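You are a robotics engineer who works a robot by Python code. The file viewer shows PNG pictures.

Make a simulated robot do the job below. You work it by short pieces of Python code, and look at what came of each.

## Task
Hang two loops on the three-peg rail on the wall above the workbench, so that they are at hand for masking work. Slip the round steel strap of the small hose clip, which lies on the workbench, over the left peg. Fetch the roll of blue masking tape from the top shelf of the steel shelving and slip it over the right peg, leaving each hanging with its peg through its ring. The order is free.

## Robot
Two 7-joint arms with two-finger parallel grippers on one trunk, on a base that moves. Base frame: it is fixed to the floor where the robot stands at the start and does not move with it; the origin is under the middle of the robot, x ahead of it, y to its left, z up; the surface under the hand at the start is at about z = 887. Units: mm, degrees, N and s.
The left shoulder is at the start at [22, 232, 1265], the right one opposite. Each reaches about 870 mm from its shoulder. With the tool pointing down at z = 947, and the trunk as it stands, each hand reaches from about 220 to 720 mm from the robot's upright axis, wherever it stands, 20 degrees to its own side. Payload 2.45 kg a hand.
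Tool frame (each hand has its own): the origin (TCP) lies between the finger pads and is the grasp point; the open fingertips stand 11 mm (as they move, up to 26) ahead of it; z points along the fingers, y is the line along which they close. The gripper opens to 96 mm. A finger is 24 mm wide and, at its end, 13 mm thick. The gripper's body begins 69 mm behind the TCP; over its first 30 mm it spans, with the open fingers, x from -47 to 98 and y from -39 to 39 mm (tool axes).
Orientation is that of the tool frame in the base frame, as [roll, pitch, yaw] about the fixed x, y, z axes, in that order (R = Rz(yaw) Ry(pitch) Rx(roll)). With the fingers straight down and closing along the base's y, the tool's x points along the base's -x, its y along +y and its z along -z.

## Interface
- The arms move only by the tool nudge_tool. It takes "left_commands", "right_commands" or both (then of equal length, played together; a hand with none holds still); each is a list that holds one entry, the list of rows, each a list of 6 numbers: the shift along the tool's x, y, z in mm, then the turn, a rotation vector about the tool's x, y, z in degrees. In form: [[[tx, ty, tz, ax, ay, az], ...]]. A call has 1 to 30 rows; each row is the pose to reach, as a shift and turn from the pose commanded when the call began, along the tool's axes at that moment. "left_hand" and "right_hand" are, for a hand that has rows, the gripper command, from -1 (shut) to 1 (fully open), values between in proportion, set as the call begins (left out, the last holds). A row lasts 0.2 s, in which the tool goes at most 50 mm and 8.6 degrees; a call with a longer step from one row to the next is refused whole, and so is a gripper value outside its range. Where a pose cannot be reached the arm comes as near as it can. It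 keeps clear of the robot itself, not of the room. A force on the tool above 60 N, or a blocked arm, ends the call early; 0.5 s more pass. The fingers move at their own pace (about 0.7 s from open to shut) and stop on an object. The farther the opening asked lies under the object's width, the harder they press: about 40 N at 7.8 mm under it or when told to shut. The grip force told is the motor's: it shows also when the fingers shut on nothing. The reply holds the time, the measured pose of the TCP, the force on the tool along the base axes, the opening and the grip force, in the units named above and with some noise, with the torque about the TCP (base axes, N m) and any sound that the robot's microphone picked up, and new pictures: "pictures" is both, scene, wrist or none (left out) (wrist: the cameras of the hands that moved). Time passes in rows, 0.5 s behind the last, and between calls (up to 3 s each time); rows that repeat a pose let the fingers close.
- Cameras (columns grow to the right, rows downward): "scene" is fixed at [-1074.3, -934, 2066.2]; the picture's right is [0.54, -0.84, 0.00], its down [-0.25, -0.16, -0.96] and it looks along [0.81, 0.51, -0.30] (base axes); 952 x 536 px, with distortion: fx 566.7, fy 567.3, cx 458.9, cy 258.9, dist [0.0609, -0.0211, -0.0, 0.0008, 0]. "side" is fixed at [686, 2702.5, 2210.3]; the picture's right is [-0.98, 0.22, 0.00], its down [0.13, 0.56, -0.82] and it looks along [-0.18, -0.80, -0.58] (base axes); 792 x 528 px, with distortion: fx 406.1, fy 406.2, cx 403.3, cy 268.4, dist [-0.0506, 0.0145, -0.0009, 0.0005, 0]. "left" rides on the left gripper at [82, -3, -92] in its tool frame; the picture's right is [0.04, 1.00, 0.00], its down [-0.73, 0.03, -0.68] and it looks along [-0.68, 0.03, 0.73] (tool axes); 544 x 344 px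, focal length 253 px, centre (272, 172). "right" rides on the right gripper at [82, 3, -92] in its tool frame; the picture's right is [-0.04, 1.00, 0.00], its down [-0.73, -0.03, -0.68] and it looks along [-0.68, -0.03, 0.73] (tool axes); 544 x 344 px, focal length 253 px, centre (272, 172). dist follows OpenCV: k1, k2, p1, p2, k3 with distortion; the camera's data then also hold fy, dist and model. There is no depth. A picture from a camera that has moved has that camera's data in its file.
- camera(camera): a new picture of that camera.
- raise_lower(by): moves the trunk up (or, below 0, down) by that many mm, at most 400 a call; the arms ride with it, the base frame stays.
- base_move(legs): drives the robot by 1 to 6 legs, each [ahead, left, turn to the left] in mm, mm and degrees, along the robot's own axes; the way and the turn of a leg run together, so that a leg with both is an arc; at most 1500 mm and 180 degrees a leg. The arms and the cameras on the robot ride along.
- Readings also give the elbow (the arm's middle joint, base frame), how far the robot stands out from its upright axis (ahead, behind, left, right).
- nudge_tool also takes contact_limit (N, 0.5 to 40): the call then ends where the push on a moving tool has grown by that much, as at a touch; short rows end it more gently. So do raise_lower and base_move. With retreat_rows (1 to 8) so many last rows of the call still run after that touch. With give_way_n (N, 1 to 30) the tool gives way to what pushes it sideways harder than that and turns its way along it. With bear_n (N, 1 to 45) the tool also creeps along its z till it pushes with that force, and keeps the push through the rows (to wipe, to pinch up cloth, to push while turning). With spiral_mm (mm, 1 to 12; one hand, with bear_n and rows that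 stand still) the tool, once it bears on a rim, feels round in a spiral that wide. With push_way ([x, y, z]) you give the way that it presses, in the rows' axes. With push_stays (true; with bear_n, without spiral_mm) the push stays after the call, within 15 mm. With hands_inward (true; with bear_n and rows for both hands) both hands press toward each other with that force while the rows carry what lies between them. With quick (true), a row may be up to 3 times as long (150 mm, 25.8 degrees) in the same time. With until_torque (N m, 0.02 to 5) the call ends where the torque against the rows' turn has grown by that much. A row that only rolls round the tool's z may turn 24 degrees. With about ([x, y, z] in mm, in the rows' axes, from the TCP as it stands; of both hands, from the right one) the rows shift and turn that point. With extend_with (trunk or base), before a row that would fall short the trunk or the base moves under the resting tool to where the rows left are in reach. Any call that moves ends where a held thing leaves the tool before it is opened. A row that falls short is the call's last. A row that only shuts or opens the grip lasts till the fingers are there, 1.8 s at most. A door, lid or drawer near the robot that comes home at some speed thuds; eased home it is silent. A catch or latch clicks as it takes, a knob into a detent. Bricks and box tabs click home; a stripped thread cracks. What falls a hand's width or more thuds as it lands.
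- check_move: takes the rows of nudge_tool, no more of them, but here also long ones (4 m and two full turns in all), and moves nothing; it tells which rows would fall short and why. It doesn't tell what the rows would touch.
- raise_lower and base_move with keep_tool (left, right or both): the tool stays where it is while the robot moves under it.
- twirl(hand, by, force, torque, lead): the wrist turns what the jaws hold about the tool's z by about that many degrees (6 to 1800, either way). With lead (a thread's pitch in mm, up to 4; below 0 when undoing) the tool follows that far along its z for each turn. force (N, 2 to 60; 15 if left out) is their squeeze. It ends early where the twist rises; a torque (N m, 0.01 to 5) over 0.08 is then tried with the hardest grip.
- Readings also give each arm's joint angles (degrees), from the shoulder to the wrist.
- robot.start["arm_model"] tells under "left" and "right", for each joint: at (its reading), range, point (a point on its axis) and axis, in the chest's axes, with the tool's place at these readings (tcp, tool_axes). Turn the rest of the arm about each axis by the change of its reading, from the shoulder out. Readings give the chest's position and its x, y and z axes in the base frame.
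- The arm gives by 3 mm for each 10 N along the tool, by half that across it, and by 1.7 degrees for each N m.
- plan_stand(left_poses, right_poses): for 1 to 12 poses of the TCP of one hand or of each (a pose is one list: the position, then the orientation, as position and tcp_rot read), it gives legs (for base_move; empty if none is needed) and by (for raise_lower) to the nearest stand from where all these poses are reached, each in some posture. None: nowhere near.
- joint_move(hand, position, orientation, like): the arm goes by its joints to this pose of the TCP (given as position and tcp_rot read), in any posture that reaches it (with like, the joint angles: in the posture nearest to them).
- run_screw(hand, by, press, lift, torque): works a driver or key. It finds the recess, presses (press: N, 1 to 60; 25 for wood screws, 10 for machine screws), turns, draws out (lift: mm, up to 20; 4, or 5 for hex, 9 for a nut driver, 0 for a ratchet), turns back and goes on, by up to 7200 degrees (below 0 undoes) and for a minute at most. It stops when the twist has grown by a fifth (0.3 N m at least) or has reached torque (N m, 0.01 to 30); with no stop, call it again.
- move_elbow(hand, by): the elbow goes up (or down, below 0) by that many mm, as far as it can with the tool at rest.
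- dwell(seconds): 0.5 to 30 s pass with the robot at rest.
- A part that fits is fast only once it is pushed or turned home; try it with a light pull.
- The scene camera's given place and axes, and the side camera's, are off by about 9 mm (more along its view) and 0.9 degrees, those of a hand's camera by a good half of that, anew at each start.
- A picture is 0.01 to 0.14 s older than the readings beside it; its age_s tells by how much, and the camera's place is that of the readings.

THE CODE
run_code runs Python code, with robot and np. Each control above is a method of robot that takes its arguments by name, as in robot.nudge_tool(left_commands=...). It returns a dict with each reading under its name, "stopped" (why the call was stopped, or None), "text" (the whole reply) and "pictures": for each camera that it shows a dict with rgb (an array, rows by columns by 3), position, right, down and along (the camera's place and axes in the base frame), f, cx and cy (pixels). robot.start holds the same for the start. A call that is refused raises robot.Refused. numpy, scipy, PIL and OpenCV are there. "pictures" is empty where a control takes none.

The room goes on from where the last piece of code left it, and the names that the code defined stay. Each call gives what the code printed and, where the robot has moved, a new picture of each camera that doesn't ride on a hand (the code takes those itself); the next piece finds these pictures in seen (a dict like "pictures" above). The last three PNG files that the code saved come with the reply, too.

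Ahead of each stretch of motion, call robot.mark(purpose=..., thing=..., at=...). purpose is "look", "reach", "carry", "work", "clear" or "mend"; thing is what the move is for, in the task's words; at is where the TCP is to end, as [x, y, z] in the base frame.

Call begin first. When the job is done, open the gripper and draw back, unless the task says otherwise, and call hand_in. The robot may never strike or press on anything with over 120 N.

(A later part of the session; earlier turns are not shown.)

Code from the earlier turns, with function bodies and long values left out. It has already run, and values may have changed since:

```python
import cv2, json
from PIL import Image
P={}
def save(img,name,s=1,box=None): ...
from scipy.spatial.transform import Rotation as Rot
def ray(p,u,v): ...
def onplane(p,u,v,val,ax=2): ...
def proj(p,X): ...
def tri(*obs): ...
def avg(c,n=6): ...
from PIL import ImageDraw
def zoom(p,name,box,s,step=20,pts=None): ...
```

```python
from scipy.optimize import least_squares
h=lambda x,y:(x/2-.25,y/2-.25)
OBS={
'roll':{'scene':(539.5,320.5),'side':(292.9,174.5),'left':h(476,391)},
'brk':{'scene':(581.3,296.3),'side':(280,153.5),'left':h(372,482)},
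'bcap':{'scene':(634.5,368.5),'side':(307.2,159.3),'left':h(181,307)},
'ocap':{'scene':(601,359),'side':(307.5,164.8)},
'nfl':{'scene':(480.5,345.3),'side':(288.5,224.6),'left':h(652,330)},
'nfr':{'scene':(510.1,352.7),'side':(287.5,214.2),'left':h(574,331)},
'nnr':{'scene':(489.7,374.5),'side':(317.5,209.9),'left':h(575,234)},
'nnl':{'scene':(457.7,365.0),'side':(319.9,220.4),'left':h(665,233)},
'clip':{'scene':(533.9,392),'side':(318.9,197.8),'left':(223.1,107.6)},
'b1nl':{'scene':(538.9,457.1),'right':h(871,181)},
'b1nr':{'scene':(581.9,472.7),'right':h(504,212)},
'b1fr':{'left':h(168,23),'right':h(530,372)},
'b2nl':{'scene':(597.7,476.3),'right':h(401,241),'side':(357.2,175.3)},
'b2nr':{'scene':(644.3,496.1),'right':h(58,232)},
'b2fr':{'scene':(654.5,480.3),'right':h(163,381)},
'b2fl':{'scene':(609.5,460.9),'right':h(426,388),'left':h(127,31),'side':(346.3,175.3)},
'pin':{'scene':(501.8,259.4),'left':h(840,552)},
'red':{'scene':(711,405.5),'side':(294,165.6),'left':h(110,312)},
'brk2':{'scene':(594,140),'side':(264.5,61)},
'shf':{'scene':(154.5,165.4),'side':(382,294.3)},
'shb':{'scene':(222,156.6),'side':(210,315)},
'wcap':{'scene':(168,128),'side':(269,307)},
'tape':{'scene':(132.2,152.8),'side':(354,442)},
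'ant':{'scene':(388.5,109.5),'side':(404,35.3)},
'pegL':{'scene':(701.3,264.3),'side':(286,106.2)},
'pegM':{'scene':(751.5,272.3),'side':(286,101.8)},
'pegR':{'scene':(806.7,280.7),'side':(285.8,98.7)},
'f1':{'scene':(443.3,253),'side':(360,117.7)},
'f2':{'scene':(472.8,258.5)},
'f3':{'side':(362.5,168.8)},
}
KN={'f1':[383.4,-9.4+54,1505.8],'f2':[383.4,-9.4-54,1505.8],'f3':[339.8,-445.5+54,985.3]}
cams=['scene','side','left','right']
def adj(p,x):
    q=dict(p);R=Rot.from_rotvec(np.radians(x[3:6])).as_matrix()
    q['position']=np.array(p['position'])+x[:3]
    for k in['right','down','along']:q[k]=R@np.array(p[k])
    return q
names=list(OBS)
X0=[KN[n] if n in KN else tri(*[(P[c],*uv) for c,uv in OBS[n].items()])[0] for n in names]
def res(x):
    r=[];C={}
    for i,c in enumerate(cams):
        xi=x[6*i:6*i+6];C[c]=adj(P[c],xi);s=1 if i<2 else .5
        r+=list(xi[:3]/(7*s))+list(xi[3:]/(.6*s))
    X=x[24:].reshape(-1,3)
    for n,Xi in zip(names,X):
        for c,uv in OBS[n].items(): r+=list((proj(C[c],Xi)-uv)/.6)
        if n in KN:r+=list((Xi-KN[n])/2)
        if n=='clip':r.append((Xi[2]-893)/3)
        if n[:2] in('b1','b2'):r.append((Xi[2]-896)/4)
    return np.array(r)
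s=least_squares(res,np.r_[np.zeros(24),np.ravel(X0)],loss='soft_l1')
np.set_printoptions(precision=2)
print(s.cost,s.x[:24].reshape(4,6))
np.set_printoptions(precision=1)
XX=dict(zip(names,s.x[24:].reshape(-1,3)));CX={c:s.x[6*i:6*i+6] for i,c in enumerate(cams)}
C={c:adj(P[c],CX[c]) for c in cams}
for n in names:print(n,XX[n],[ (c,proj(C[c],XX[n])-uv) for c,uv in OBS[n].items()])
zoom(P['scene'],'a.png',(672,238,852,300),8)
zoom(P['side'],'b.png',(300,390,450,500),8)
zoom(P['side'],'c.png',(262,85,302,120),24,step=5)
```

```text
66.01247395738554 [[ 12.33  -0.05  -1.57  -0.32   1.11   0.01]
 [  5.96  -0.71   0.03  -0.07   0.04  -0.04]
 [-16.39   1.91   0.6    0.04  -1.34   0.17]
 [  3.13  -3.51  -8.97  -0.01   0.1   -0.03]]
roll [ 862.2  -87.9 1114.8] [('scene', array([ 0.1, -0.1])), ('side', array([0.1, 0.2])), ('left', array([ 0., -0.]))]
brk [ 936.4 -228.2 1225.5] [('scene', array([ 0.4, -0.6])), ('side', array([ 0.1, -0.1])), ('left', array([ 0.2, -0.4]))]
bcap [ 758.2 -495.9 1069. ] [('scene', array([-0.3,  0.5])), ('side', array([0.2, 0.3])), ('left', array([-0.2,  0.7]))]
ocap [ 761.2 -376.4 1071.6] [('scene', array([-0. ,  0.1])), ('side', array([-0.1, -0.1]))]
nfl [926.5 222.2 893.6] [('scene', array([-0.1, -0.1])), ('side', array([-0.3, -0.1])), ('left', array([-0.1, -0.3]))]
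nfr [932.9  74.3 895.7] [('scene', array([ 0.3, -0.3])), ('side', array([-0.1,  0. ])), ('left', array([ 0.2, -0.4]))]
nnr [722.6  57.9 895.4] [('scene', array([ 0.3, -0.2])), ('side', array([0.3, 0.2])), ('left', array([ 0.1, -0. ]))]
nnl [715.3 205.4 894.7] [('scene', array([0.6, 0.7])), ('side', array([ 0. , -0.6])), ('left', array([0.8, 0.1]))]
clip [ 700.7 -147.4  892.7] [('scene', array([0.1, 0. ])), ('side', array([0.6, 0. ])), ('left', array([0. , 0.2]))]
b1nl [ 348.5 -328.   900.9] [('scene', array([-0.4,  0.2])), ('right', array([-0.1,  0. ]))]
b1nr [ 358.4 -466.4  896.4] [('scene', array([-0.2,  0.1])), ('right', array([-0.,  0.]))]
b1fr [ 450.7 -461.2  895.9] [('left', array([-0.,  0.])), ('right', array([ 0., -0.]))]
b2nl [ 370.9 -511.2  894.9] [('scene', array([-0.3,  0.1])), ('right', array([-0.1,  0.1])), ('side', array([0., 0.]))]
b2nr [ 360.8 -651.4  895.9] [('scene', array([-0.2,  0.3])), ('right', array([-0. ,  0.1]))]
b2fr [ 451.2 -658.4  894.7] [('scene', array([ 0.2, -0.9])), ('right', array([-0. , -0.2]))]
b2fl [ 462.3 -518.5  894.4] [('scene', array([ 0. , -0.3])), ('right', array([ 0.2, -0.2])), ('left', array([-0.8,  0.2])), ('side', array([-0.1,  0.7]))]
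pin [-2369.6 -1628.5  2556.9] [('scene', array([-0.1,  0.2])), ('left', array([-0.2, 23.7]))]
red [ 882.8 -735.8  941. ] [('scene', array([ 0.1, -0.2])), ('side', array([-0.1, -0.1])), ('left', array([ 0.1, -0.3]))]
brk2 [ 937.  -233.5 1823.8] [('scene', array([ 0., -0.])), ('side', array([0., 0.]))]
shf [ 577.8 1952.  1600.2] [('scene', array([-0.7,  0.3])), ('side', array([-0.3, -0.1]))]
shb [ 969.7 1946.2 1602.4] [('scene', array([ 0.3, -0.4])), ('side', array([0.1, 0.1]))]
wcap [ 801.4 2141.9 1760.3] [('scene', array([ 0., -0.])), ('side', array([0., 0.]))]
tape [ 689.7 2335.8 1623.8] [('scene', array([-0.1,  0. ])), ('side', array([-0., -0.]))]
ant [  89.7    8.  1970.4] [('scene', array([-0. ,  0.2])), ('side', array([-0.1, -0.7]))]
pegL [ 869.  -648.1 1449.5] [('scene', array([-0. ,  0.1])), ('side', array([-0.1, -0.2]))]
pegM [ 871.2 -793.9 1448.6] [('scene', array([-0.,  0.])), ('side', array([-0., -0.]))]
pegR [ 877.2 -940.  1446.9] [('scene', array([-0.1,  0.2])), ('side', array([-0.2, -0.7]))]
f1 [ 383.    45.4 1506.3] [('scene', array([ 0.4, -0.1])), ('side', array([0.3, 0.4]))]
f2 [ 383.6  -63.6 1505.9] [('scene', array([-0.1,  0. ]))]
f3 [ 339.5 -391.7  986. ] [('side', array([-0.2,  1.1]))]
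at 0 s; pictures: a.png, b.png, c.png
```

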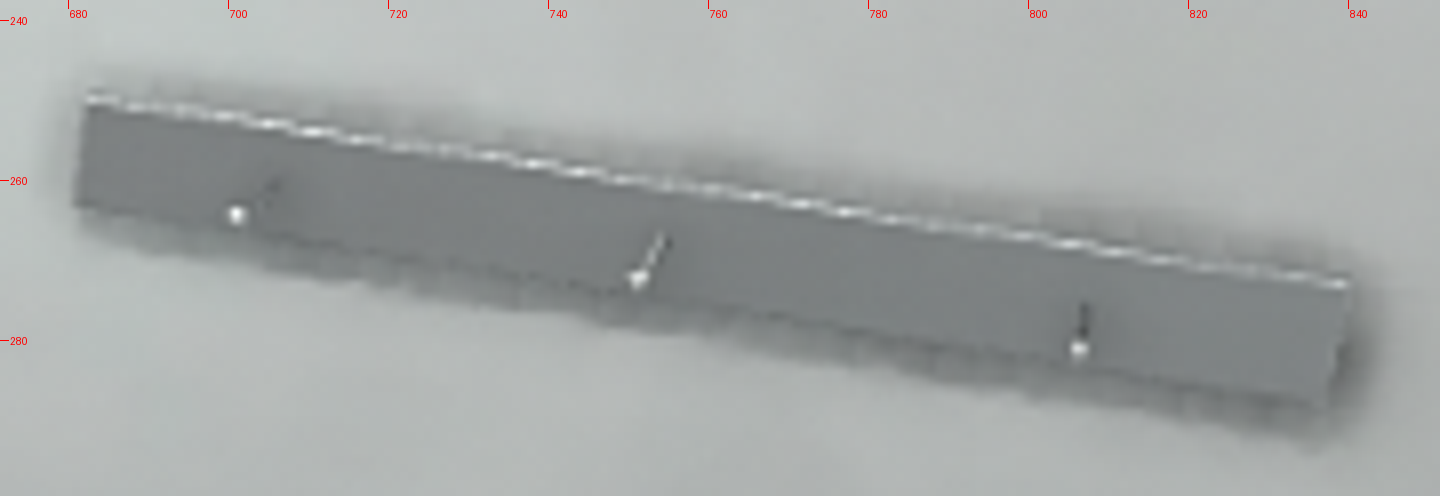

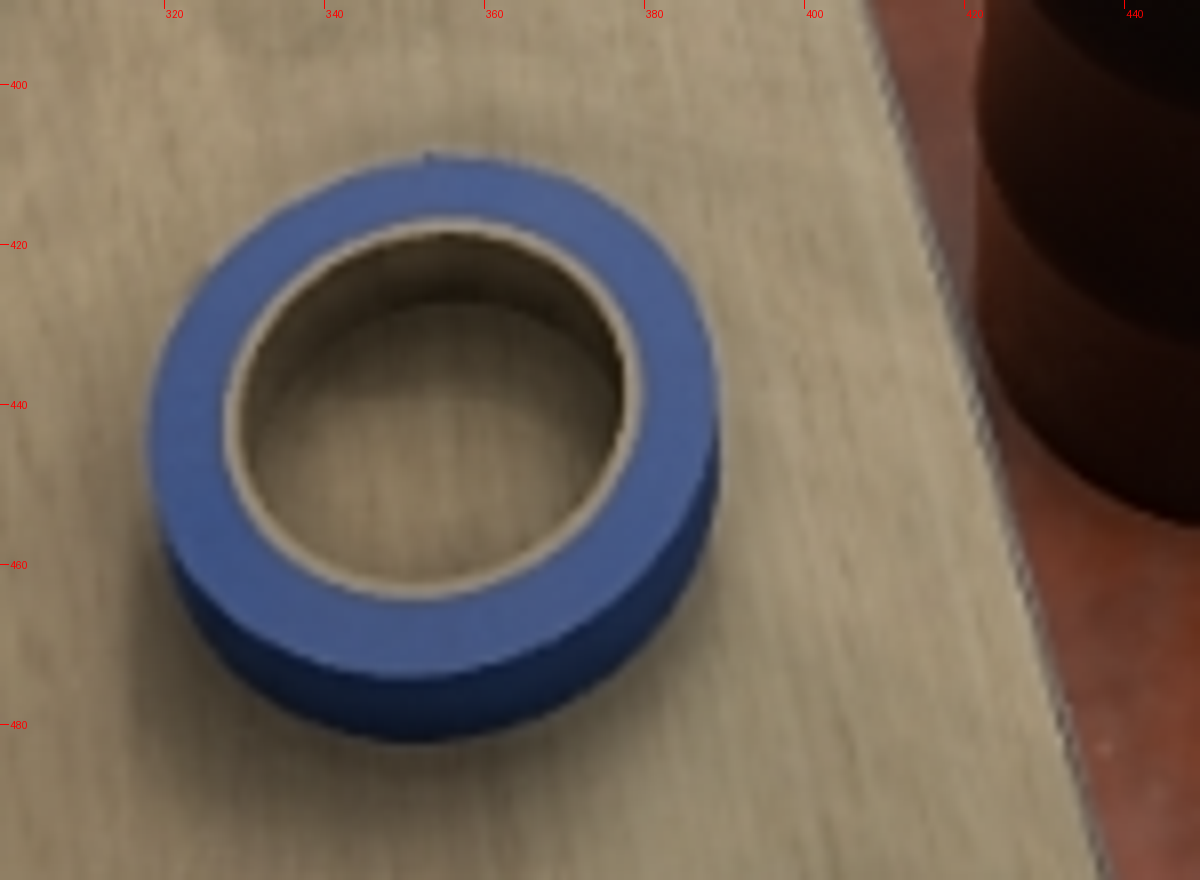

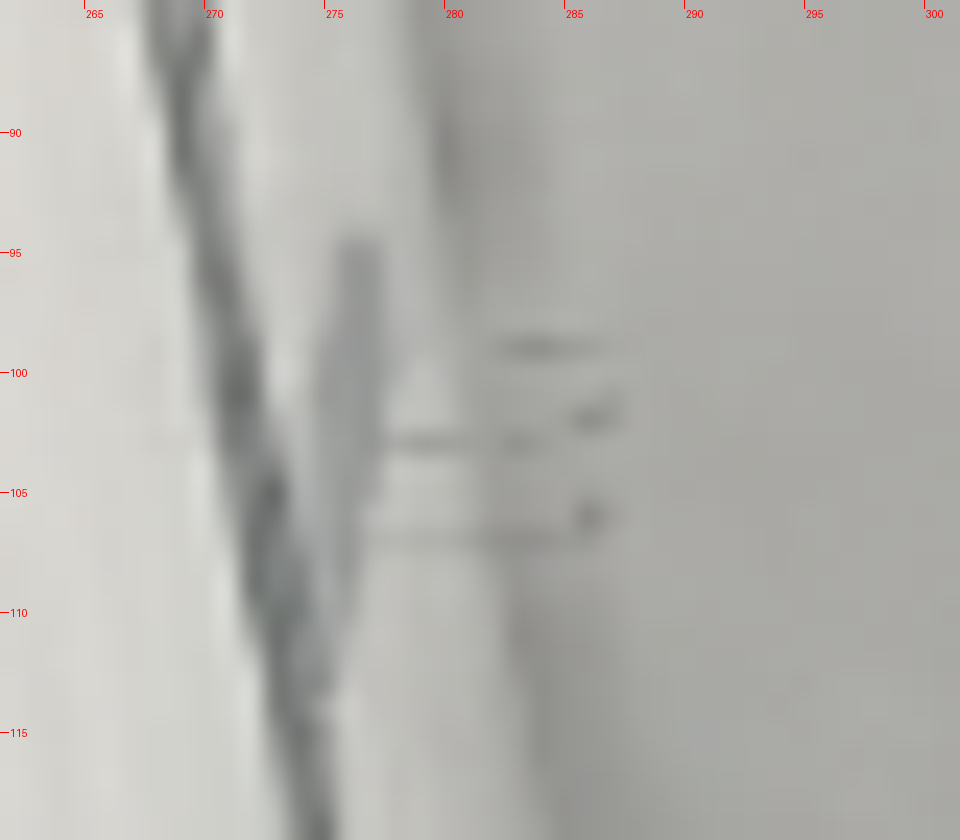

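```python
del OBS['pin']
OBS['pegL']={'scene':(701.1,264.3),'side':(286.2,105.8)}
OBS['pegM']={'scene':(751.3,272.3),'side':(286.5,101.7)}
OBS['pegR']={'scene':(806.4,281.0),'side':(286.8,98.0)}
names=list(OBS)
s=least_squares(res,np.r_[np.zeros(24),np.ravel([XX[n] for n in names])],loss='linear')
np.set_printoptions(precision=2)
print(s.cost,s.x[:24].reshape(4,6))
np.set_printoptions(precision=1)
XX=dict(zip(names,s.x[24:].reshape(-1,3)));CX={c:s.x[6*i:6*i+6] for i,c in enumerate(cams)}
C={c:adj(P[c],CX[c]) for c in cams}
for n in names:print(n,XX[n],[ (c,proj(C[c],XX[n])-uv) for c,uv in OBS[n].items()])
zt=XX['tape'][2]
for uv in [(318.2,444),(389.4,440),(329.3,443),(377.5,438),(354,408.6),(351,474)]: print('tape',onplane(C['side'],*uv,zt))
print('drum', tri((C['scene'],155,392),(C['side'],464,341)))
for uv in [(423,340),(505,345),(464,314),(464,372)]: print(onplane(C['side'],*uv,880))
for uv in [(100,402),(209,381),(165,368),(150,419)]: print(onplane(C['scene'],*uv,880))
print('bench')
for uv in [(283,287),(373,276),(410,261),(398,228),(413,242),(357,151)]: print(uv,onplane(C['side'],*uv,890))
print('rail')
for uv in [(682,250),(680.8,263),(840,273.3),(837,288),(706,260.5),(754.5,267),(807.2,275.3)]: print(uv,onplane(C['scene'],*uv,955,0))
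print('wheels')
for uv in [(394,309),(445,302),(386,284)]: print(uv,onplane(C['side'],*uv,0))
print('room')
for uv in [(585,195),(790,370),(400,213)]: print(uv,onplane(C['side'],*uv,0))
for uv in [(0,437),(108,391),(260,405)]: print(uv,onplane(C['scene'],*uv,0))
```

```text
24.18727622943489 [[ 8.77  0.14 -6.73 -0.36  0.93 -0.  ]
 [ 3.61 -1.13 -0.4  -0.06  0.01 -0.  ]
 [-2.    3.29  8.   -0.02 -0.25  0.08]
 [ 2.54 -4.53 -7.73  0.04  0.14 -0.15]]
roll [ 863.2  -87.6 1114.6] [('scene', array([ 0. , -0.1])), ('side', array([0. , 0.1])), ('left', array([-0. , -0.1]))]
brk [ 938.  -227.  1224.2] [('scene', array([ 0.1, -0.4])), ('side', array([-0. ,  0.1])), ('left', array([ 0. , -0.3]))]
bcap [ 760.5 -495.6 1068.2] [('scene', array([-0.4,  0.5])), ('side', array([0. , 0.3])), ('left', array([-0.3,  0.5]))]
ocap [ 762.  -376.7 1071.4] [('scene', array([-0.1,  0.1])), ('side', array([-0.2, -0.2]))]
nfl [925.5 220.9 893.2] [('scene', array([-0.2,  0.2])), ('side', array([-0.1, -0.2])), ('left', array([-0. ,  0.1]))]
nfr [932.   73.5 895.3] [('scene', array([0.2, 0.1])), ('side', array([ 0.1, -0.1])), ('left', array([0.2, 0. ]))]
nnr [723.3  57.7 894.9] [('scene', array([ 0.2, -0.1])), ('side', array([0.2, 0.2])), ('left', array([ 0.1, -0. ]))]
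nnl [716.1 204.9 894.6] [('scene', array([0.6, 0.7])), ('side', array([-0.1, -0.7])), ('left', array([0.7, 0.1]))]
clip [ 701.6 -147.7  892.3] [('scene', array([0., 0.])), ('side', array([0.5, 0. ])), ('left', array([-0. ,  0.3]))]
b1nl [ 349.1 -327.7  900.2] [('scene', array([-0.7,  0. ])), ('right', array([-0.1,  0. ]))]
b1nr [ 358.3 -467.6  896.3] [('scene', array([-0.1,  0.1])), ('right', array([-0.,  0.]))]
b1fr [ 451.1 -462.7  896. ] [('left', array([ 0.3, -0.3])), ('right', array([-0.1,  0.1]))]
b2nl [ 370.7 -512.6  894.8] [('scene', array([-0.1,  0. ])), ('right', array([-0.,  0.])), ('side', array([ 0.1, -0.1]))]
b2nr [ 359.7 -652.7  896.7] [('scene', array([-0.1,  0.2])), ('right', array([-0. ,  0.1]))]
b2fr [ 450.2 -659.9  895.2] [('scene', array([ 0.4, -0.8])), ('right', array([ 0. , -0.3]))]
b2fl [ 462.7 -520.2  894.4] [('scene', array([ 0.4, -0.4])), ('right', array([ 0.2, -0.1])), ('left', array([-0.4, -0.1])), ('side', array([-0.1,  0.5]))]
red [ 883.8 -735.9  939.7] [('scene', array([-0.2,  0.2])), ('side', array([-0.1,  0. ])), ('left', array([-0.1,  0.2]))]
brk2 [ 936.9 -232.8 1824.1] [('scene', array([-0. ,  0.1])), ('side', array([-0. , -0.1]))]
shf [ 576.2 1950.2 1598.6] [('scene', array([-0.6,  0.4])), ('side', array([-0.3, -0.1]))]
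shb [ 968.3 1945.9 1602. ] [('scene', array([ 0.3, -0.4])), ('side', array([0.1, 0.1]))]
wcap [ 799.7 2141.4 1759.7] [('scene', array([ 0.1, -0.1])), ('side', array([0., 0.]))]
tape [ 687.9 2334.9 1622.5] [('scene', array([-0.,  0.])), ('side', array([-0., -0.]))]
ant [  90.2   10.9 1968.2] [('scene', array([-0. ,  0.2])), ('side', array([-0.1, -0.4]))]
pegL [ 867.2 -648.  1450.6] [('scene', array([-0.,  0.])), ('side', array([-0., -0.]))]
pegM [ 868.2 -793.9 1449.8] [('scene', array([-0. ,  0.1])), ('side', array([-0.1, -0.2]))]
pegR [ 869.3 -939.8 1449. ] [('scene', array([-0.1,  0.2])), ('side', array([-0.2, -0.4]))]
f1 [ 382.7   45.6 1505.6] [('scene', array([ 0.5, -0.3])), ('side', array([0.3, 0.4]))]
f2 [ 383.2  -63.5 1505.2] [('scene', array([-0. , -0.2]))]
f3 [ 339.5 -391.9  986.5] [('side', array([-0.2,  0.9]))]
tape [ 743.2 2326.6 1622.5]
tape [ 632.8 2343.3 1622.5]
tape [ 726.  2328.5 1622.5]
tape [ 650.6 2335.9 1622.5]
tape [ 680.3 2273.3 1622.5]
tape [ 698.6 2385.5 1622.5]
drum (array([  76.6, 1352.6,  738.3]), [2.1, 2.1])
[ 317.3 1434.7  880. ]
[ -34.5 1546.2  880. ]
[  76.  1307.2  880. ]
[ 197.3 1652.6  880. ]
[-192.2 1215.1  880. ]
[ 110.1 1004.   880. ]
[  81.4 1253.8  880. ]
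[-159.8  949.4  880. ]
bench
(283, 287) [946.8 907.5 890. ]
(373, 276) [463.7 913.  890. ]
(410, 261) [231.9 814.6 890. ]
(398, 228) [220.5 423.3 890. ]
(413, 242) [165.7 614.7 890. ]
(357, 151) [  297.7 -1121.4   890. ]
rail
(682, 250) [ 955.  -568.4 1463.6]
(680.8, 263) [ 955.  -569.8 1416.1]
(840, 273.3) [  955.  -1019.2  1463.2]
(837, 288) [  955.  -1019.8  1415.5]
(706, 260.5) [ 955.  -648.4 1439.1]
(754.5, 267) [ 955.  -794.  1442.2]
(807.2, 275.3) [ 955.  -939.1 1441.3]
wheels
(394, 309) [214.2 200.1   0. ]
(445, 302) [-224.   205.5    0. ]
(386, 284) [ 216.8 -148.2    0. ]
room
(585, 195) [-2615.8 -1437.3     0. ]
(790, 370) [-2410.5  1479.9     0. ]
(400, 213) [ -191.5 -1453.9     0. ]
(0, 437) [ -36.2 2927.7    0. ]
(108, 391) [ 557.8 2913.4    0. ]
(260, 405) [ 970.5 1899.1    0. ]
at 0 s; pictures: none, as the robot has not moved
```

```python
g=lambda p:(255*(p['rgb']/255.)**.6).astype(np.uint8)
zoom(g(P['scene']),'a.png',(250,320,640,536),4)
zoom(g(P['side']),'b.png',(275,215,465,325),7)
for n,ps in [('clip',[[701,-148,912,180,0,180],[690,-148,1000,180,0,180]])]:
    print(robot.plan_stand(right_poses=ps)['text'])
```

```text
legs: [[75.0, 0.0, 0.0], [0.0, 0.0, 15.0]]
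by: -200.0
at 0 s; pictures: scene, side, a.png, b.png
```

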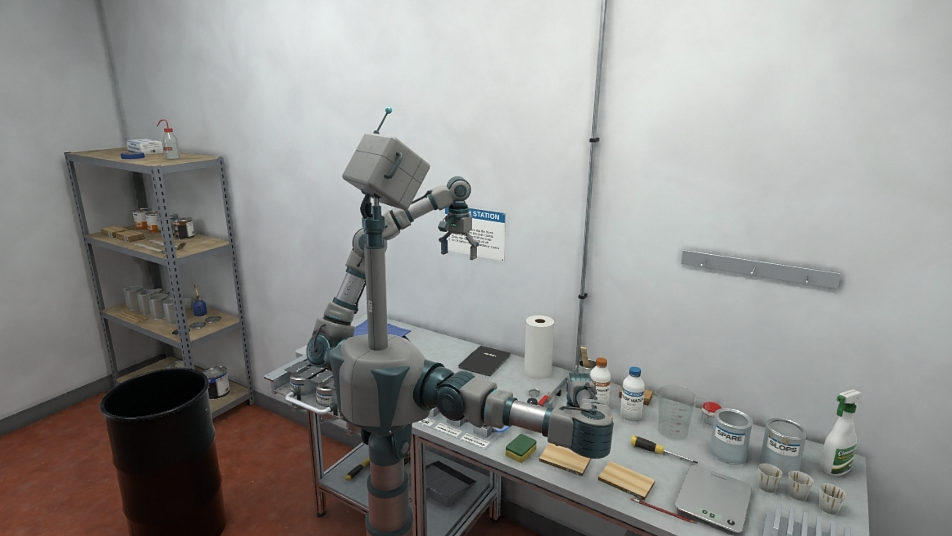

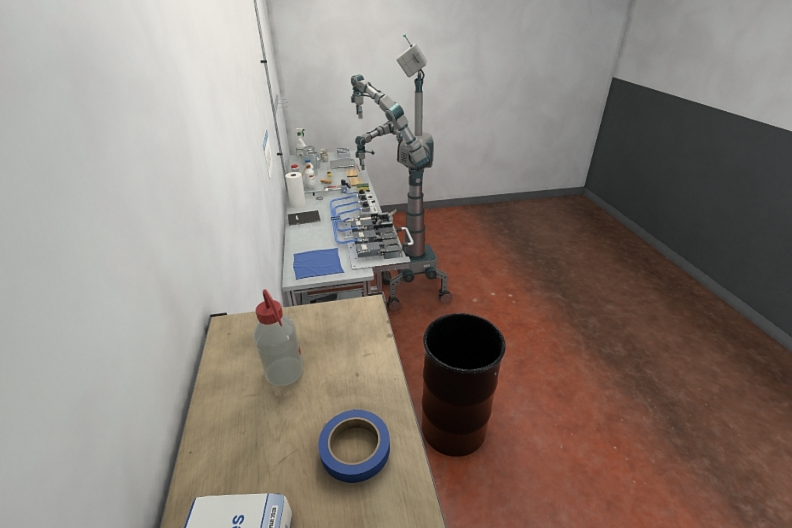

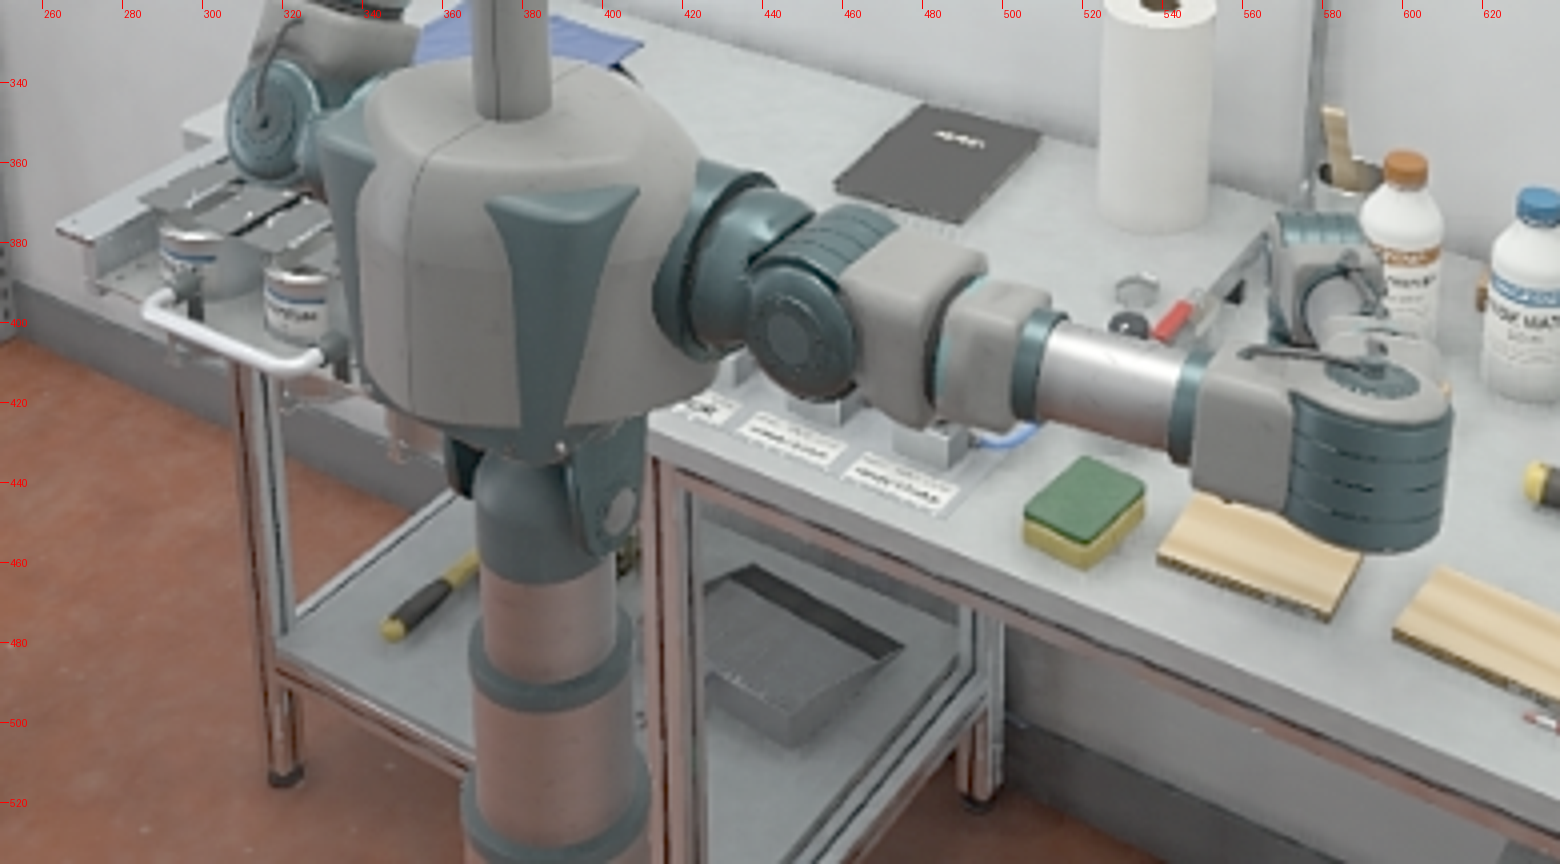

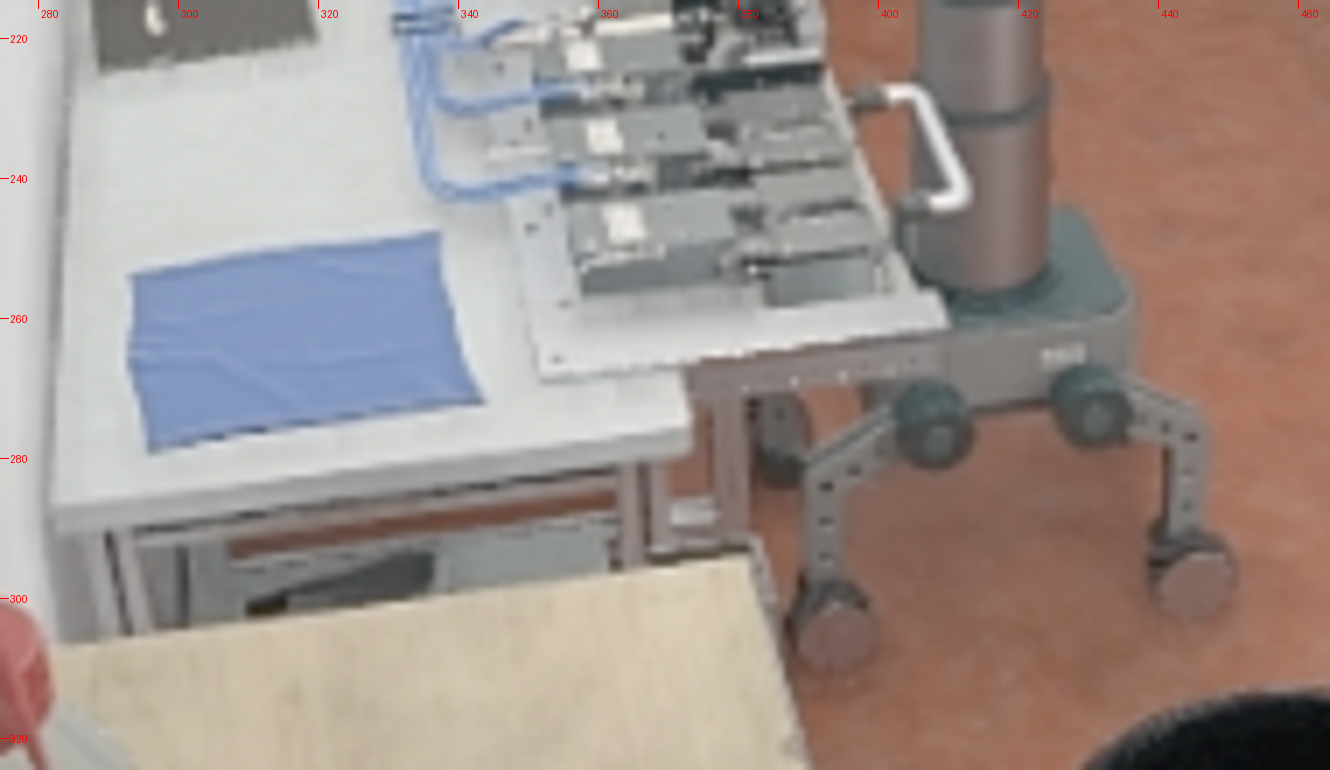

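```python
def two(p,name,b1,b2,s,gam=.7):
    img=(255*(p['rgb']/255.)**gam).astype(np.uint8)
    zoom(img,'t1.png',b1,s,10);zoom(img,'t2.png',b2,s,10)
    a=Image.open('t1.png');b=Image.open('t2.png')
    im=Image.new('RGB',(a.width+b.width,a.height));im.paste(a,(0,0));im.paste(b,(a.width,0))
    import os;os.remove('t1.png');os.remove('t2.png')
    im.save(name)
two(P['right'],'a.png',(100,115,200,260),(365,115,465,260),7)
two(P['left'],'b.png',(110,115,210,260),(330,115,430,260),7)
print('reg',tri((C['left'],*h(358,107)),(C['side'],342.5,180.5)))
print('valve',tri((C['left'],*h(377,165)),(C['side'],331,186.5),(C['scene'],542.5,399.5)))
print('support',tri((C['left'],*h(403,241)),(C['side'],313.2,193.5),(C['scene'],558.5,393)))
print('leg',onplane(C['scene'],412,434,850),onplane(C['scene'],418,438,850),onplane(C['scene'],427,441,850))
```

```text
reg (array([ 513.3, -224. ,  980.2]), [1.0, 1.0])
valve (array([ 603.1, -227. ,  938.7]), [1.5, 1.9, 1.1])
support (array([ 746.4, -226.4,  894.1]), [4.3, 2.8, 3.5])
leg [287.9 125.8 850. ] [280.7  94.4 850. ] [283.7  58.1 850. ]
at 0 s; pictures: a.png, b.png
```

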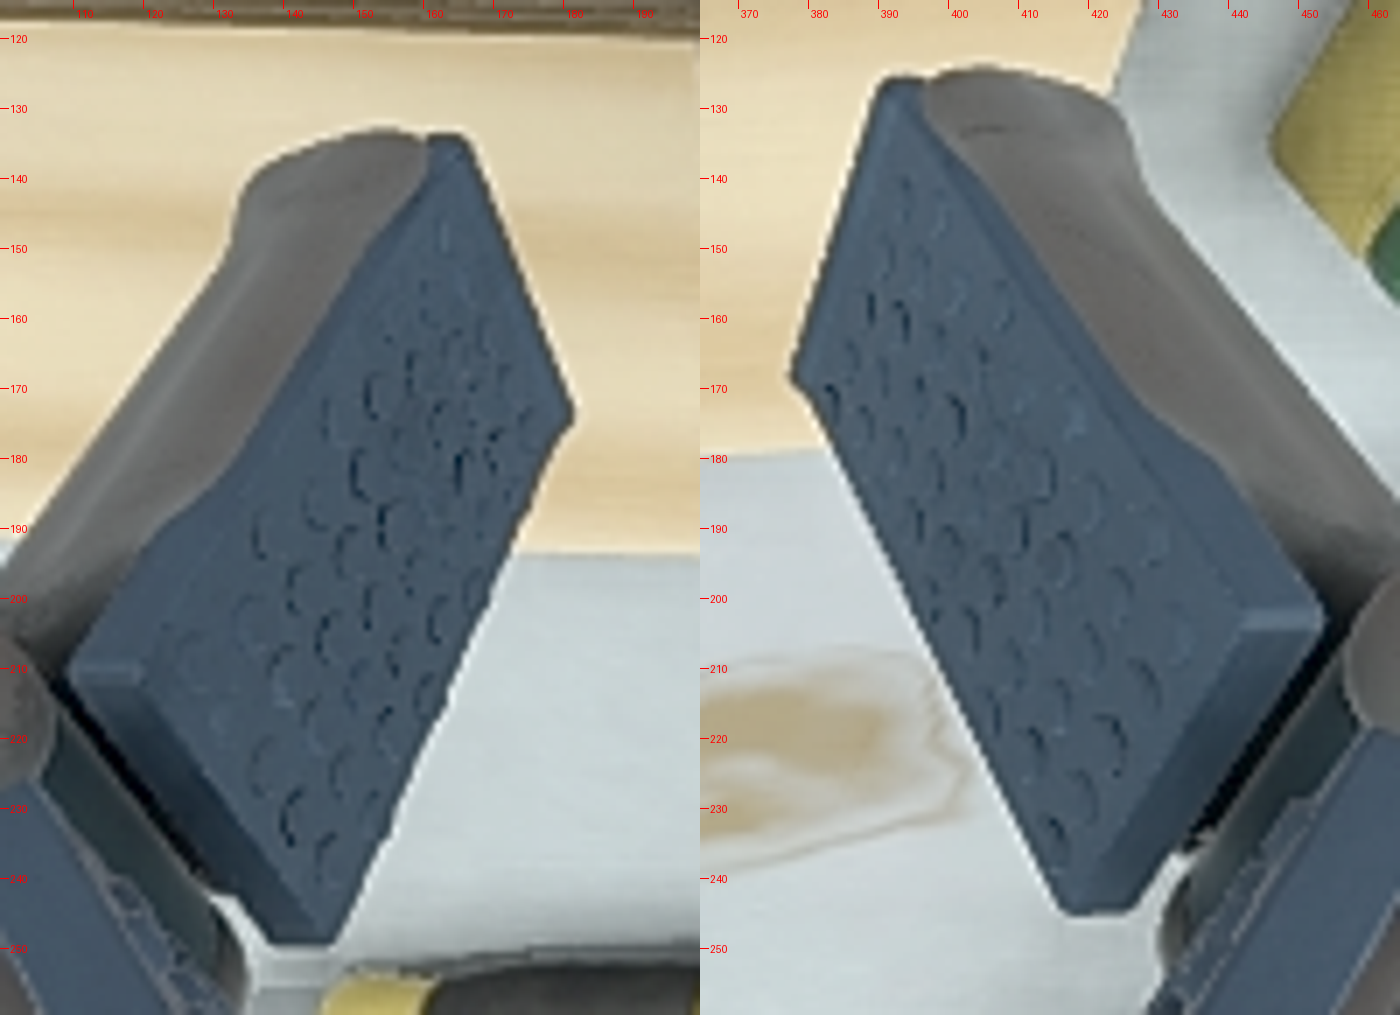

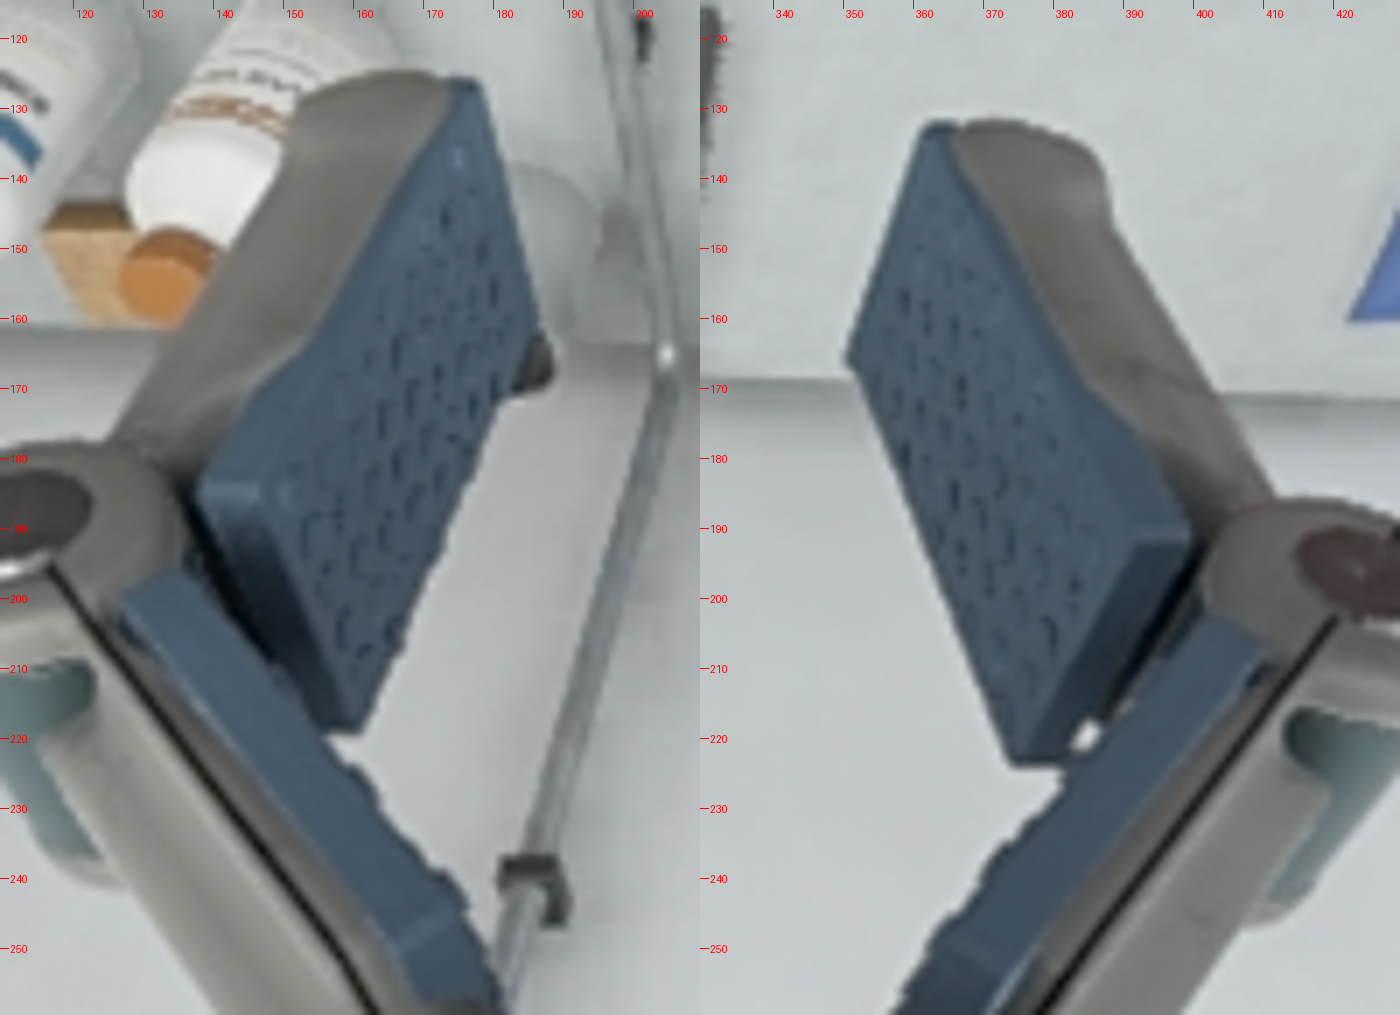

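```python
PAD={'right':[(166.2,133.8),(181.6,173.8),(147.1,249.4),(119.8,211.2),(390.2,125.5),(377.2,168.5),(416.6,245.1),(442.1,203.1)],
'left':[(178.1,125.6),(186.8,160.2),(160.8,219.4),(146.5,184.9),(361.8,131.9),(350.1,165.9),(373.9,223.9),(392.8,190.6)]}
def Rm(rpy): return Rot.from_euler('xyz',rpy,degrees=True).as_matrix()
def rpy(R): return Rot.from_matrix(R).as_euler('xyz',degrees=True)
r0=robot.camera(camera='left'); print(r0.keys())
S0=robot.start
T0={h_:(np.array(S0[h_+'_position']),Rm(S0[h_+'_tcp_rot'])) for h_ in('left','right')}
def res2(x):
    r=list(res(x[3:])); w,zt,zb=x[:3]
    r+=[(w-11.5)/1,(zt-11)/.7]
    for i,c in((2,'left'),(3,'right')):
        Cc=adj(P[c],x[3+6*i:9+6*i]);t,R=T0[c]
        pts=[[sx*w,sy*48,z] for sy in(-1,1) for sx,z in((1,zt),(-1,zt),(-1,zb),(1,zb))]
        for q,uv in zip(pts,PAD[c]): r+=list((proj(Cc,t+R@q)-uv)/.8)
    return np.array(r)
s2=least_squares(res2,np.r_[11.5,11,-26,s.x])
np.set_printoptions(precision=2)
print(s2.cost,s2.x[:3],s2.x[3:27].reshape(4,6)); print(s2.fun[-32:]*.8)
np.set_printoptions(precision=1)
XX=dict(zip(names,s2.x[27:].reshape(-1,3)));CX={c:s2.x[3+6*i:9+6*i] for i,c in enumerate(cams)}
C={c:adj(P[c],CX[c]) for c in cams}
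for n in['clip','pegL','pegM','pegR','tape','shf','shb']:print(n,XX[n])
HC={}
for c in('left','right'):
    t,R=T0[c];HC[c]={'position':R.T@(C[c]['position']-t),**{k:R.T@C[c][k] for k in('right','down','along')}}
    print(c,HC[c]['position'],R.T@(P[c]['position']-t))
```

```text
dict_keys(['stopped', 'text', 'taken', 'pictures'])
66.69923648446549 [ 11.43  10.42 -31.96] [[ 14.9   -0.97  -8.39  -0.3    0.96   0.11]
 [  1.82  -1.38  -0.28  -0.04   0.02   0.05]
 [ -1.2   -0.26   9.61   0.32  -0.16   0.28]
 [ 12.02  -1.53 -12.47  -0.35   0.75  -0.19]]
[-1.23 -0.49 -1.43 -0.73  1.32  1.01  0.73 -0.09  1.06 -0.47  1.49 -1.52
 -0.61  1.04 -1.44  0.57 -1.26 -0.14 -1.4  -0.87  1.41  1.46  0.97 -0.16
  1.22  0.23  1.2  -1.47 -1.35  0.51 -0.7  -0.07]
clip [ 702.  -145.6  892.3]
pegL [ 868.3 -645.3 1449.5]
pegM [ 869.3 -790.9 1448.6]
pegR [ 870.6 -936.5 1447.8]
tape [ 686.3 2335.5 1623.4]
shf [ 575.1 1950.9 1599. ]
shb [ 966.8 1947.  1602.3]
left [  83.6   -3.2 -100.5] [ 82.4  -3.  -90.9]
right [ 70.    1.1 -81.1] [ 82.1   2.6 -93.6]
at 0 s; pictures: none, as the robot has not moved
```

```python
def res3(x):
    w,zt,zb,yt,yb=x[:5];x=x[5:]
    r=[(w-11.5)/1,(zt-10.7)/.7,(yt-48)/.7,(yb-48.5)/1];Cc={}
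    for i,c in enumerate(cams):
        xi=x[6*i:6*i+6];Cc[c]=adj(P[c],xi);sc=1 if i<2 else .55
        B=np.array([P[c][k] for k in('right','down','along')])
        r+=list(B@xi[:3]/(np.array([6,6,20])*sc))+list(xi[3:]/(.6*sc))
    for n,Xi in zip(names,x[24:].reshape(-1,3)):
        for c,uv in OBS[n].items(): r+=list((proj(Cc[c],Xi)-uv)/.6)
        if n in KN:r+=list((Xi-KN[n])/2)
        if n=='clip':r.append((Xi[2]-893)/3)
        if n[:2] in('b1','b2'):r.append((Xi[2]-896)/4)
    for c in('left','right'):
        t,R=T0[c]
        pts=[[sx*w,sy*y,z] for sy in(-1,1) for sx,z,y in((1,zt,yt),(-1,zt,yt),(-1,zb,yb),(1,zb,yb))]
        for q,uv in zip(pts,PAD[c]): r+=list((proj(Cc[c],t+R@q)-uv)/.6)
    return np.array(r)
s3=least_squares(res3,np.r_[11.5,11,-31,48,48,s2.x[3:]])
np.set_printoptions(precision=2)
print(s3.cost,s3.x[:5],s3.x[5:29].reshape(4,6)); print(s3.fun[-32:]*.6)
np.set_printoptions(precision=1)
XX=dict(zip(names,s3.x[29:].reshape(-1,3)));CX={c:s3.x[5+6*i:11+6*i] for i,c in enumerate(cams)}
C={c:adj(P[c],CX[c]) for c in cams}
for n in['clip','pegL','pegM','pegR','tape','shf','shb']:print(n,XX[n])
for c in('left','right'):
    t,R=T0[c];HC[c]={'position':R.T@(C[c]['position']-t),**{k:R.T@C[c][k] for k in('right','down','along')}}
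    print(c,HC[c]['position'])
ST=dict(S0)
def upd(r,show=True):
    ST.update({k:v for k,v in r.items() if k!='pictures'})
    if show: print(r['text'])
    return r
def pose(hd): return np.array(ST[hd+'_position'],float),Rm(ST[hd+'_tcp_rot'])
def cal(c,p):
    # apply the fitted mount error to a new picture
    if c in('scene','side'): return adj(p,CX[c])
    B0=np.array([P[c][k] for k in('right','down','along')]).T
    B=np.array([p[k] for k in('right','down','along')]).T
    M=B@B0.T;q=dict(p)
    q['position']=np.array(p['position'])+M@CX[c][:3]
    for k in('right','down','along'):q[k]=M@C[c][k]
    return q
def look(c,n=5):
    ps=[robot.camera(camera=c)['pictures'][c] for i in range(n)]
    p=dict(ps[-1]); p['rgb']=np.mean([q['rgb'].astype(float) for q in ps],0).round().astype(np.uint8)
    for k in('position','right','down','along'):p[k]=np.mean([q[k] for q in ps],0)
    return cal(c,p)
def rows_from(hd,poses):
    t,R=pose(hd)
    return [[round(float(v),2) for v in np.r_[R.T@(p-t),Rot.from_matrix(R.T@Q).as_rotvec(degrees=True)]] for p,Q in poses]
def path(hd,ctrl,R1=None,vmax=42,wmax=7.5,rspan=(0,1),start=None,nmin=2):
    # Bezier curve from the present pose through control points, eased at both ends
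    from math import comb
    t,R=start or pose(hd); R1=R if R1 is None else R1
    cp=np.array([t]+[np.array(c,float) for c in ctrl]);m=len(cp)-1
    rv=Rot.from_matrix(R.T@R1).as_rotvec()
    def at(u):
        p=sum(comb(m,i)*u**i*(1-u)**(m-i)*cp[i] for i in range(m+1))
        w=np.clip((u-rspan[0])/(rspan[1]-rspan[0]),0,1)
        return p,R@Rot.from_rotvec(rv*w).as_matrix(),w
    us=np.linspace(0,1,400);pp=[at(u) for u in us]
    d=[max(np.linalg.norm(b[0]-a[0])/vmax,np.degrees(np.linalg.norm(rv))*(b[2]-a[2])/wmax,1e-9) for a,b in zip(pp,pp[1:])]
    L=np.r_[0,np.cumsum(d)];n=max(nmin,int(np.ceil(L[-1]/.8)))
    def ease(x,a=.2):
        v=1/(1-a)
        return v*x*x/(2*a) if x<a else (1-v*(1-x)**2/(2*a) if x>1-a else v*(x-a/2))
    return [at(np.interp(ease(i/n)*L[-1],L,us))[:2] for i in range(1,n+1)]
def grip(w): return float(np.clip(w/48-1,-1,1))
def go(hd,poses,w=None,show=True,**kw):
    a={hd+'_commands':[rows_from(hd,poses)]}
    if w is not None:a[hd+'_hand']=grip(w)
    return upd(robot.nudge_tool(**a,**kw),show)
def chk(hd,poses): print(len(poses),robot.check_move(**{hd+'_commands':[rows_from(hd,poses)]})['text'])
AM=S0['arm_model']
def fk(hd,q,chest=None):
    m=AM[hd];R=np.eye(3);t=np.zeros(3);pts=[]
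    for i in range(7):
        p=np.array(m['point'][i]);a=np.array(m['axis'][i]);a=a/np.linalg.norm(a)
        pts.append(R@p+t)
        Q=Rot.from_rotvec(a*np.radians(q[i]-m['at'][i])).as_matrix()
        t=R@(p-Q@p)+t;R=R@Q
    cp,cR=chest or (np.array(ST['chest position']),np.array(ST['chest axes']).T)
    return cp+cR@(R@np.array(m['tcp'])+t),cR@R@np.array(m['tool_axes']).T,[cp+cR@p for p in pts]
def ik(hd,p,Q,q0,chest=None):
    lo,hi=np.array(AM[hd]['range']).T;q0=np.clip(q0,lo+.01,hi-.01)
    def f(q):
        t,R,_=fk(hd,q,chest);return np.r_[t-p,4*Rot.from_matrix(R.T@Q).as_rotvec(degrees=True),.03*(q-q0)]
    s=least_squares(f,q0,bounds=(lo,hi));return s.x,np.linalg.norm(s.fun[:6])
def sim(hd,poses,q=None,chest=None,every=3):
    q=np.array(ST[hd+'_joint angles']) if q is None else q
    for i,(p,Q) in enumerate(poses):
        q,e=ik(hd,p,Q,q,chest)
        if i%every==0 or i==len(poses)-1 or e>1:print(i,p,'q',q,'err %.1f'%e,'elbow',fk(hd,q,chest)[2][3])
    return q
for hd in('left','right'):
    t,R,_=fk(hd,ST[hd+'_joint angles']);print(t,rpy(R))
Rz=lambda a:Rot.from_euler('z',a,degrees=True).as_matrix()
Ry=lambda a:Rot.from_euler('y',a,degrees=True).as_matrix()
Rx=lambda a:Rot.from_euler('x',a,degrees=True).as_matrix()
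DOWN=Rm([180,0,180]);FWD=Ry(-90)@DOWN
cR0=np.array(S0['chest axes']).T
def chest_at(x,y,hdg,dz=0): return np.array([x,y,1264.2+dz])+Rz(hdg)@[5.4,0,0],Rz(hdg)@cR0
ch=chest_at(45,0,12)
t,R,_=fk('right',ST['right_joint angles'],ch);print(t)
pp=path('right',[[500,-330,1100],[640,-146,1100],[702,-146,1000]],DOWN,start=(t,R))
q=sim('right',pp,chest=ch)
q=sim('right',[(np.array([702,-146,912]),DOWN)],q,ch)
```

```text
28.710082912995862 [ 11.66  10.6  -31.35  47.9   49.39] [[ 14.8    1.4  -10.36  -0.35   0.87   0.07]
 [  2.47  -1.77  -1.33  -0.07  -0.1    0.01]
 [ -2.98  -0.35  10.23   0.32  -0.37   0.28]
 [ 10.06  -1.36 -12.7   -0.41   0.11  -0.22]]
[ 0.11  0.28 -0.14  0.11  0.44  0.39 -0.36 -0.64 -0.17  0.19  0.28 -0.79
  0.26  0.46 -0.37  0.08 -0.07  0.42 -0.05 -0.35  0.56  0.59 -0.36 -0.38
 -0.    0.93 -0.14 -0.8  -0.57 -0.22  0.57 -0.2 ]
clip [ 703.8 -145.8  892.8]
pegL [ 868.2 -645.1 1450.8]
pegM [ 869.1 -790.5 1450. ]
pegR [ 870.3 -936.  1449.3]
tape [ 688.  2334.3 1621.7]
shf [ 576.5 1949.5 1597.6]
shb [ 968.4 1945.6 1601.8]
left [  85.4   -3.3 -101.1]
right [ 72.    1.2 -80.9]
[ 379.2   -4.7 1518. ] [-179.9    0.1 -180. ]
[ 335.2 -444.5 1001.8] [-179.8    0.1 -179.9]
[ 465.  -360.5 1001.8]
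0 [ 467.8 -357.9 1008.9] q [  1.7  88.4  -9.  120.2  84.4 -84.1  30.9] err 0.0 elbow [ 215.1 -547.9 1251.5]
3 [ 522.4 -297.9 1064.8] q [  38.    63.   -22.8  113.    75.9 -113.9   37.5] err 0.0 elbow [ 297.1 -487.1 1150.2]
6 [ 601.2 -213.4 1072.3] q [  58.8   47.4  -41.    96.    69.7 -115.    42. ] err 0.0 elbow [ 380.9 -406.6 1154.7]
9 [ 682.7 -150.6 1025.5] q [  65.4   32.1  -48.4   70.7   59.7 -106.8   37. ] err 0.0 elbow [ 424.4 -319.8 1155. ]
11 [ 702. -146. 1000.] q [  66.    29.   -49.8   62.8   57.6 -102.6   34.4] err 0.0 elbow [ 429.3 -301.3 1153.4]
0 [ 702 -146  912] q [ 60.2  26.9 -51.7  56.5  55.  -92.7  31.6] err 0.0 elbow [ 418.6 -290.8 1121.1]
at 0 s; pictures: none, as the robot has not moved
```

```python
robot.mark(purpose='reach',thing='small hose clip',at=[703,-146,912])
r=upd(robot.base_move(legs=[[45,0,12]]))
pp=path('right',[[500,-330,1110],[640,-146,1110],[698,-144,985]],DOWN)
chk('right',pp)
```

```text
t: 1.8
left_position: [421.7, 74.9, 1515.6]
left_tcp_rot: [179.8, -0.1, -167.9]
left_contact_force: [-0.3, 0.2, 1.1]
left_wrist_torque: [0.02, -0.02, -0.01]
left_gripper_width: 96.0
left_grasp_force: 0.1
left_joint angles: [154.1, -2.1, -118.2, 47.8, 155.4, -115.0, 48.4]
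left_elbow: [188.2, 234.4, 1565.0]
right_position: [468.1, -361.0, 997.7]
right_tcp_rot: [179.9, -0.1, -168.1]
right_contact_force: [0.1, 0.1, 0.0]
right_wrist_torque: [-0.02, 0.0, -0.01]
right_gripper_width: 96.2
right_grasp_force: 0.1
right_joint angles: [-0.5, 90.9, -9.8, 120.3, 85.2, -80.2, 30.6]
right_elbow: [213.3, -546.2, 1263.6]
trunk travel left (down, up): [-432.0, 135.0]
robot x, y, heading: [47.5, 6.7, 12.0]
stands out: [437.0, 300.0, 292.0, 647.0]
chest position: [50.6, 2.1, 1264.6]
chest axes: [[0.9782, 0.2075, -0.0125], [-0.2075, 0.9782, 0.0032], [0.0129, -0.0005, 0.9999]]
12 every row is in reach
at 2 s; pictures: scene, side
```

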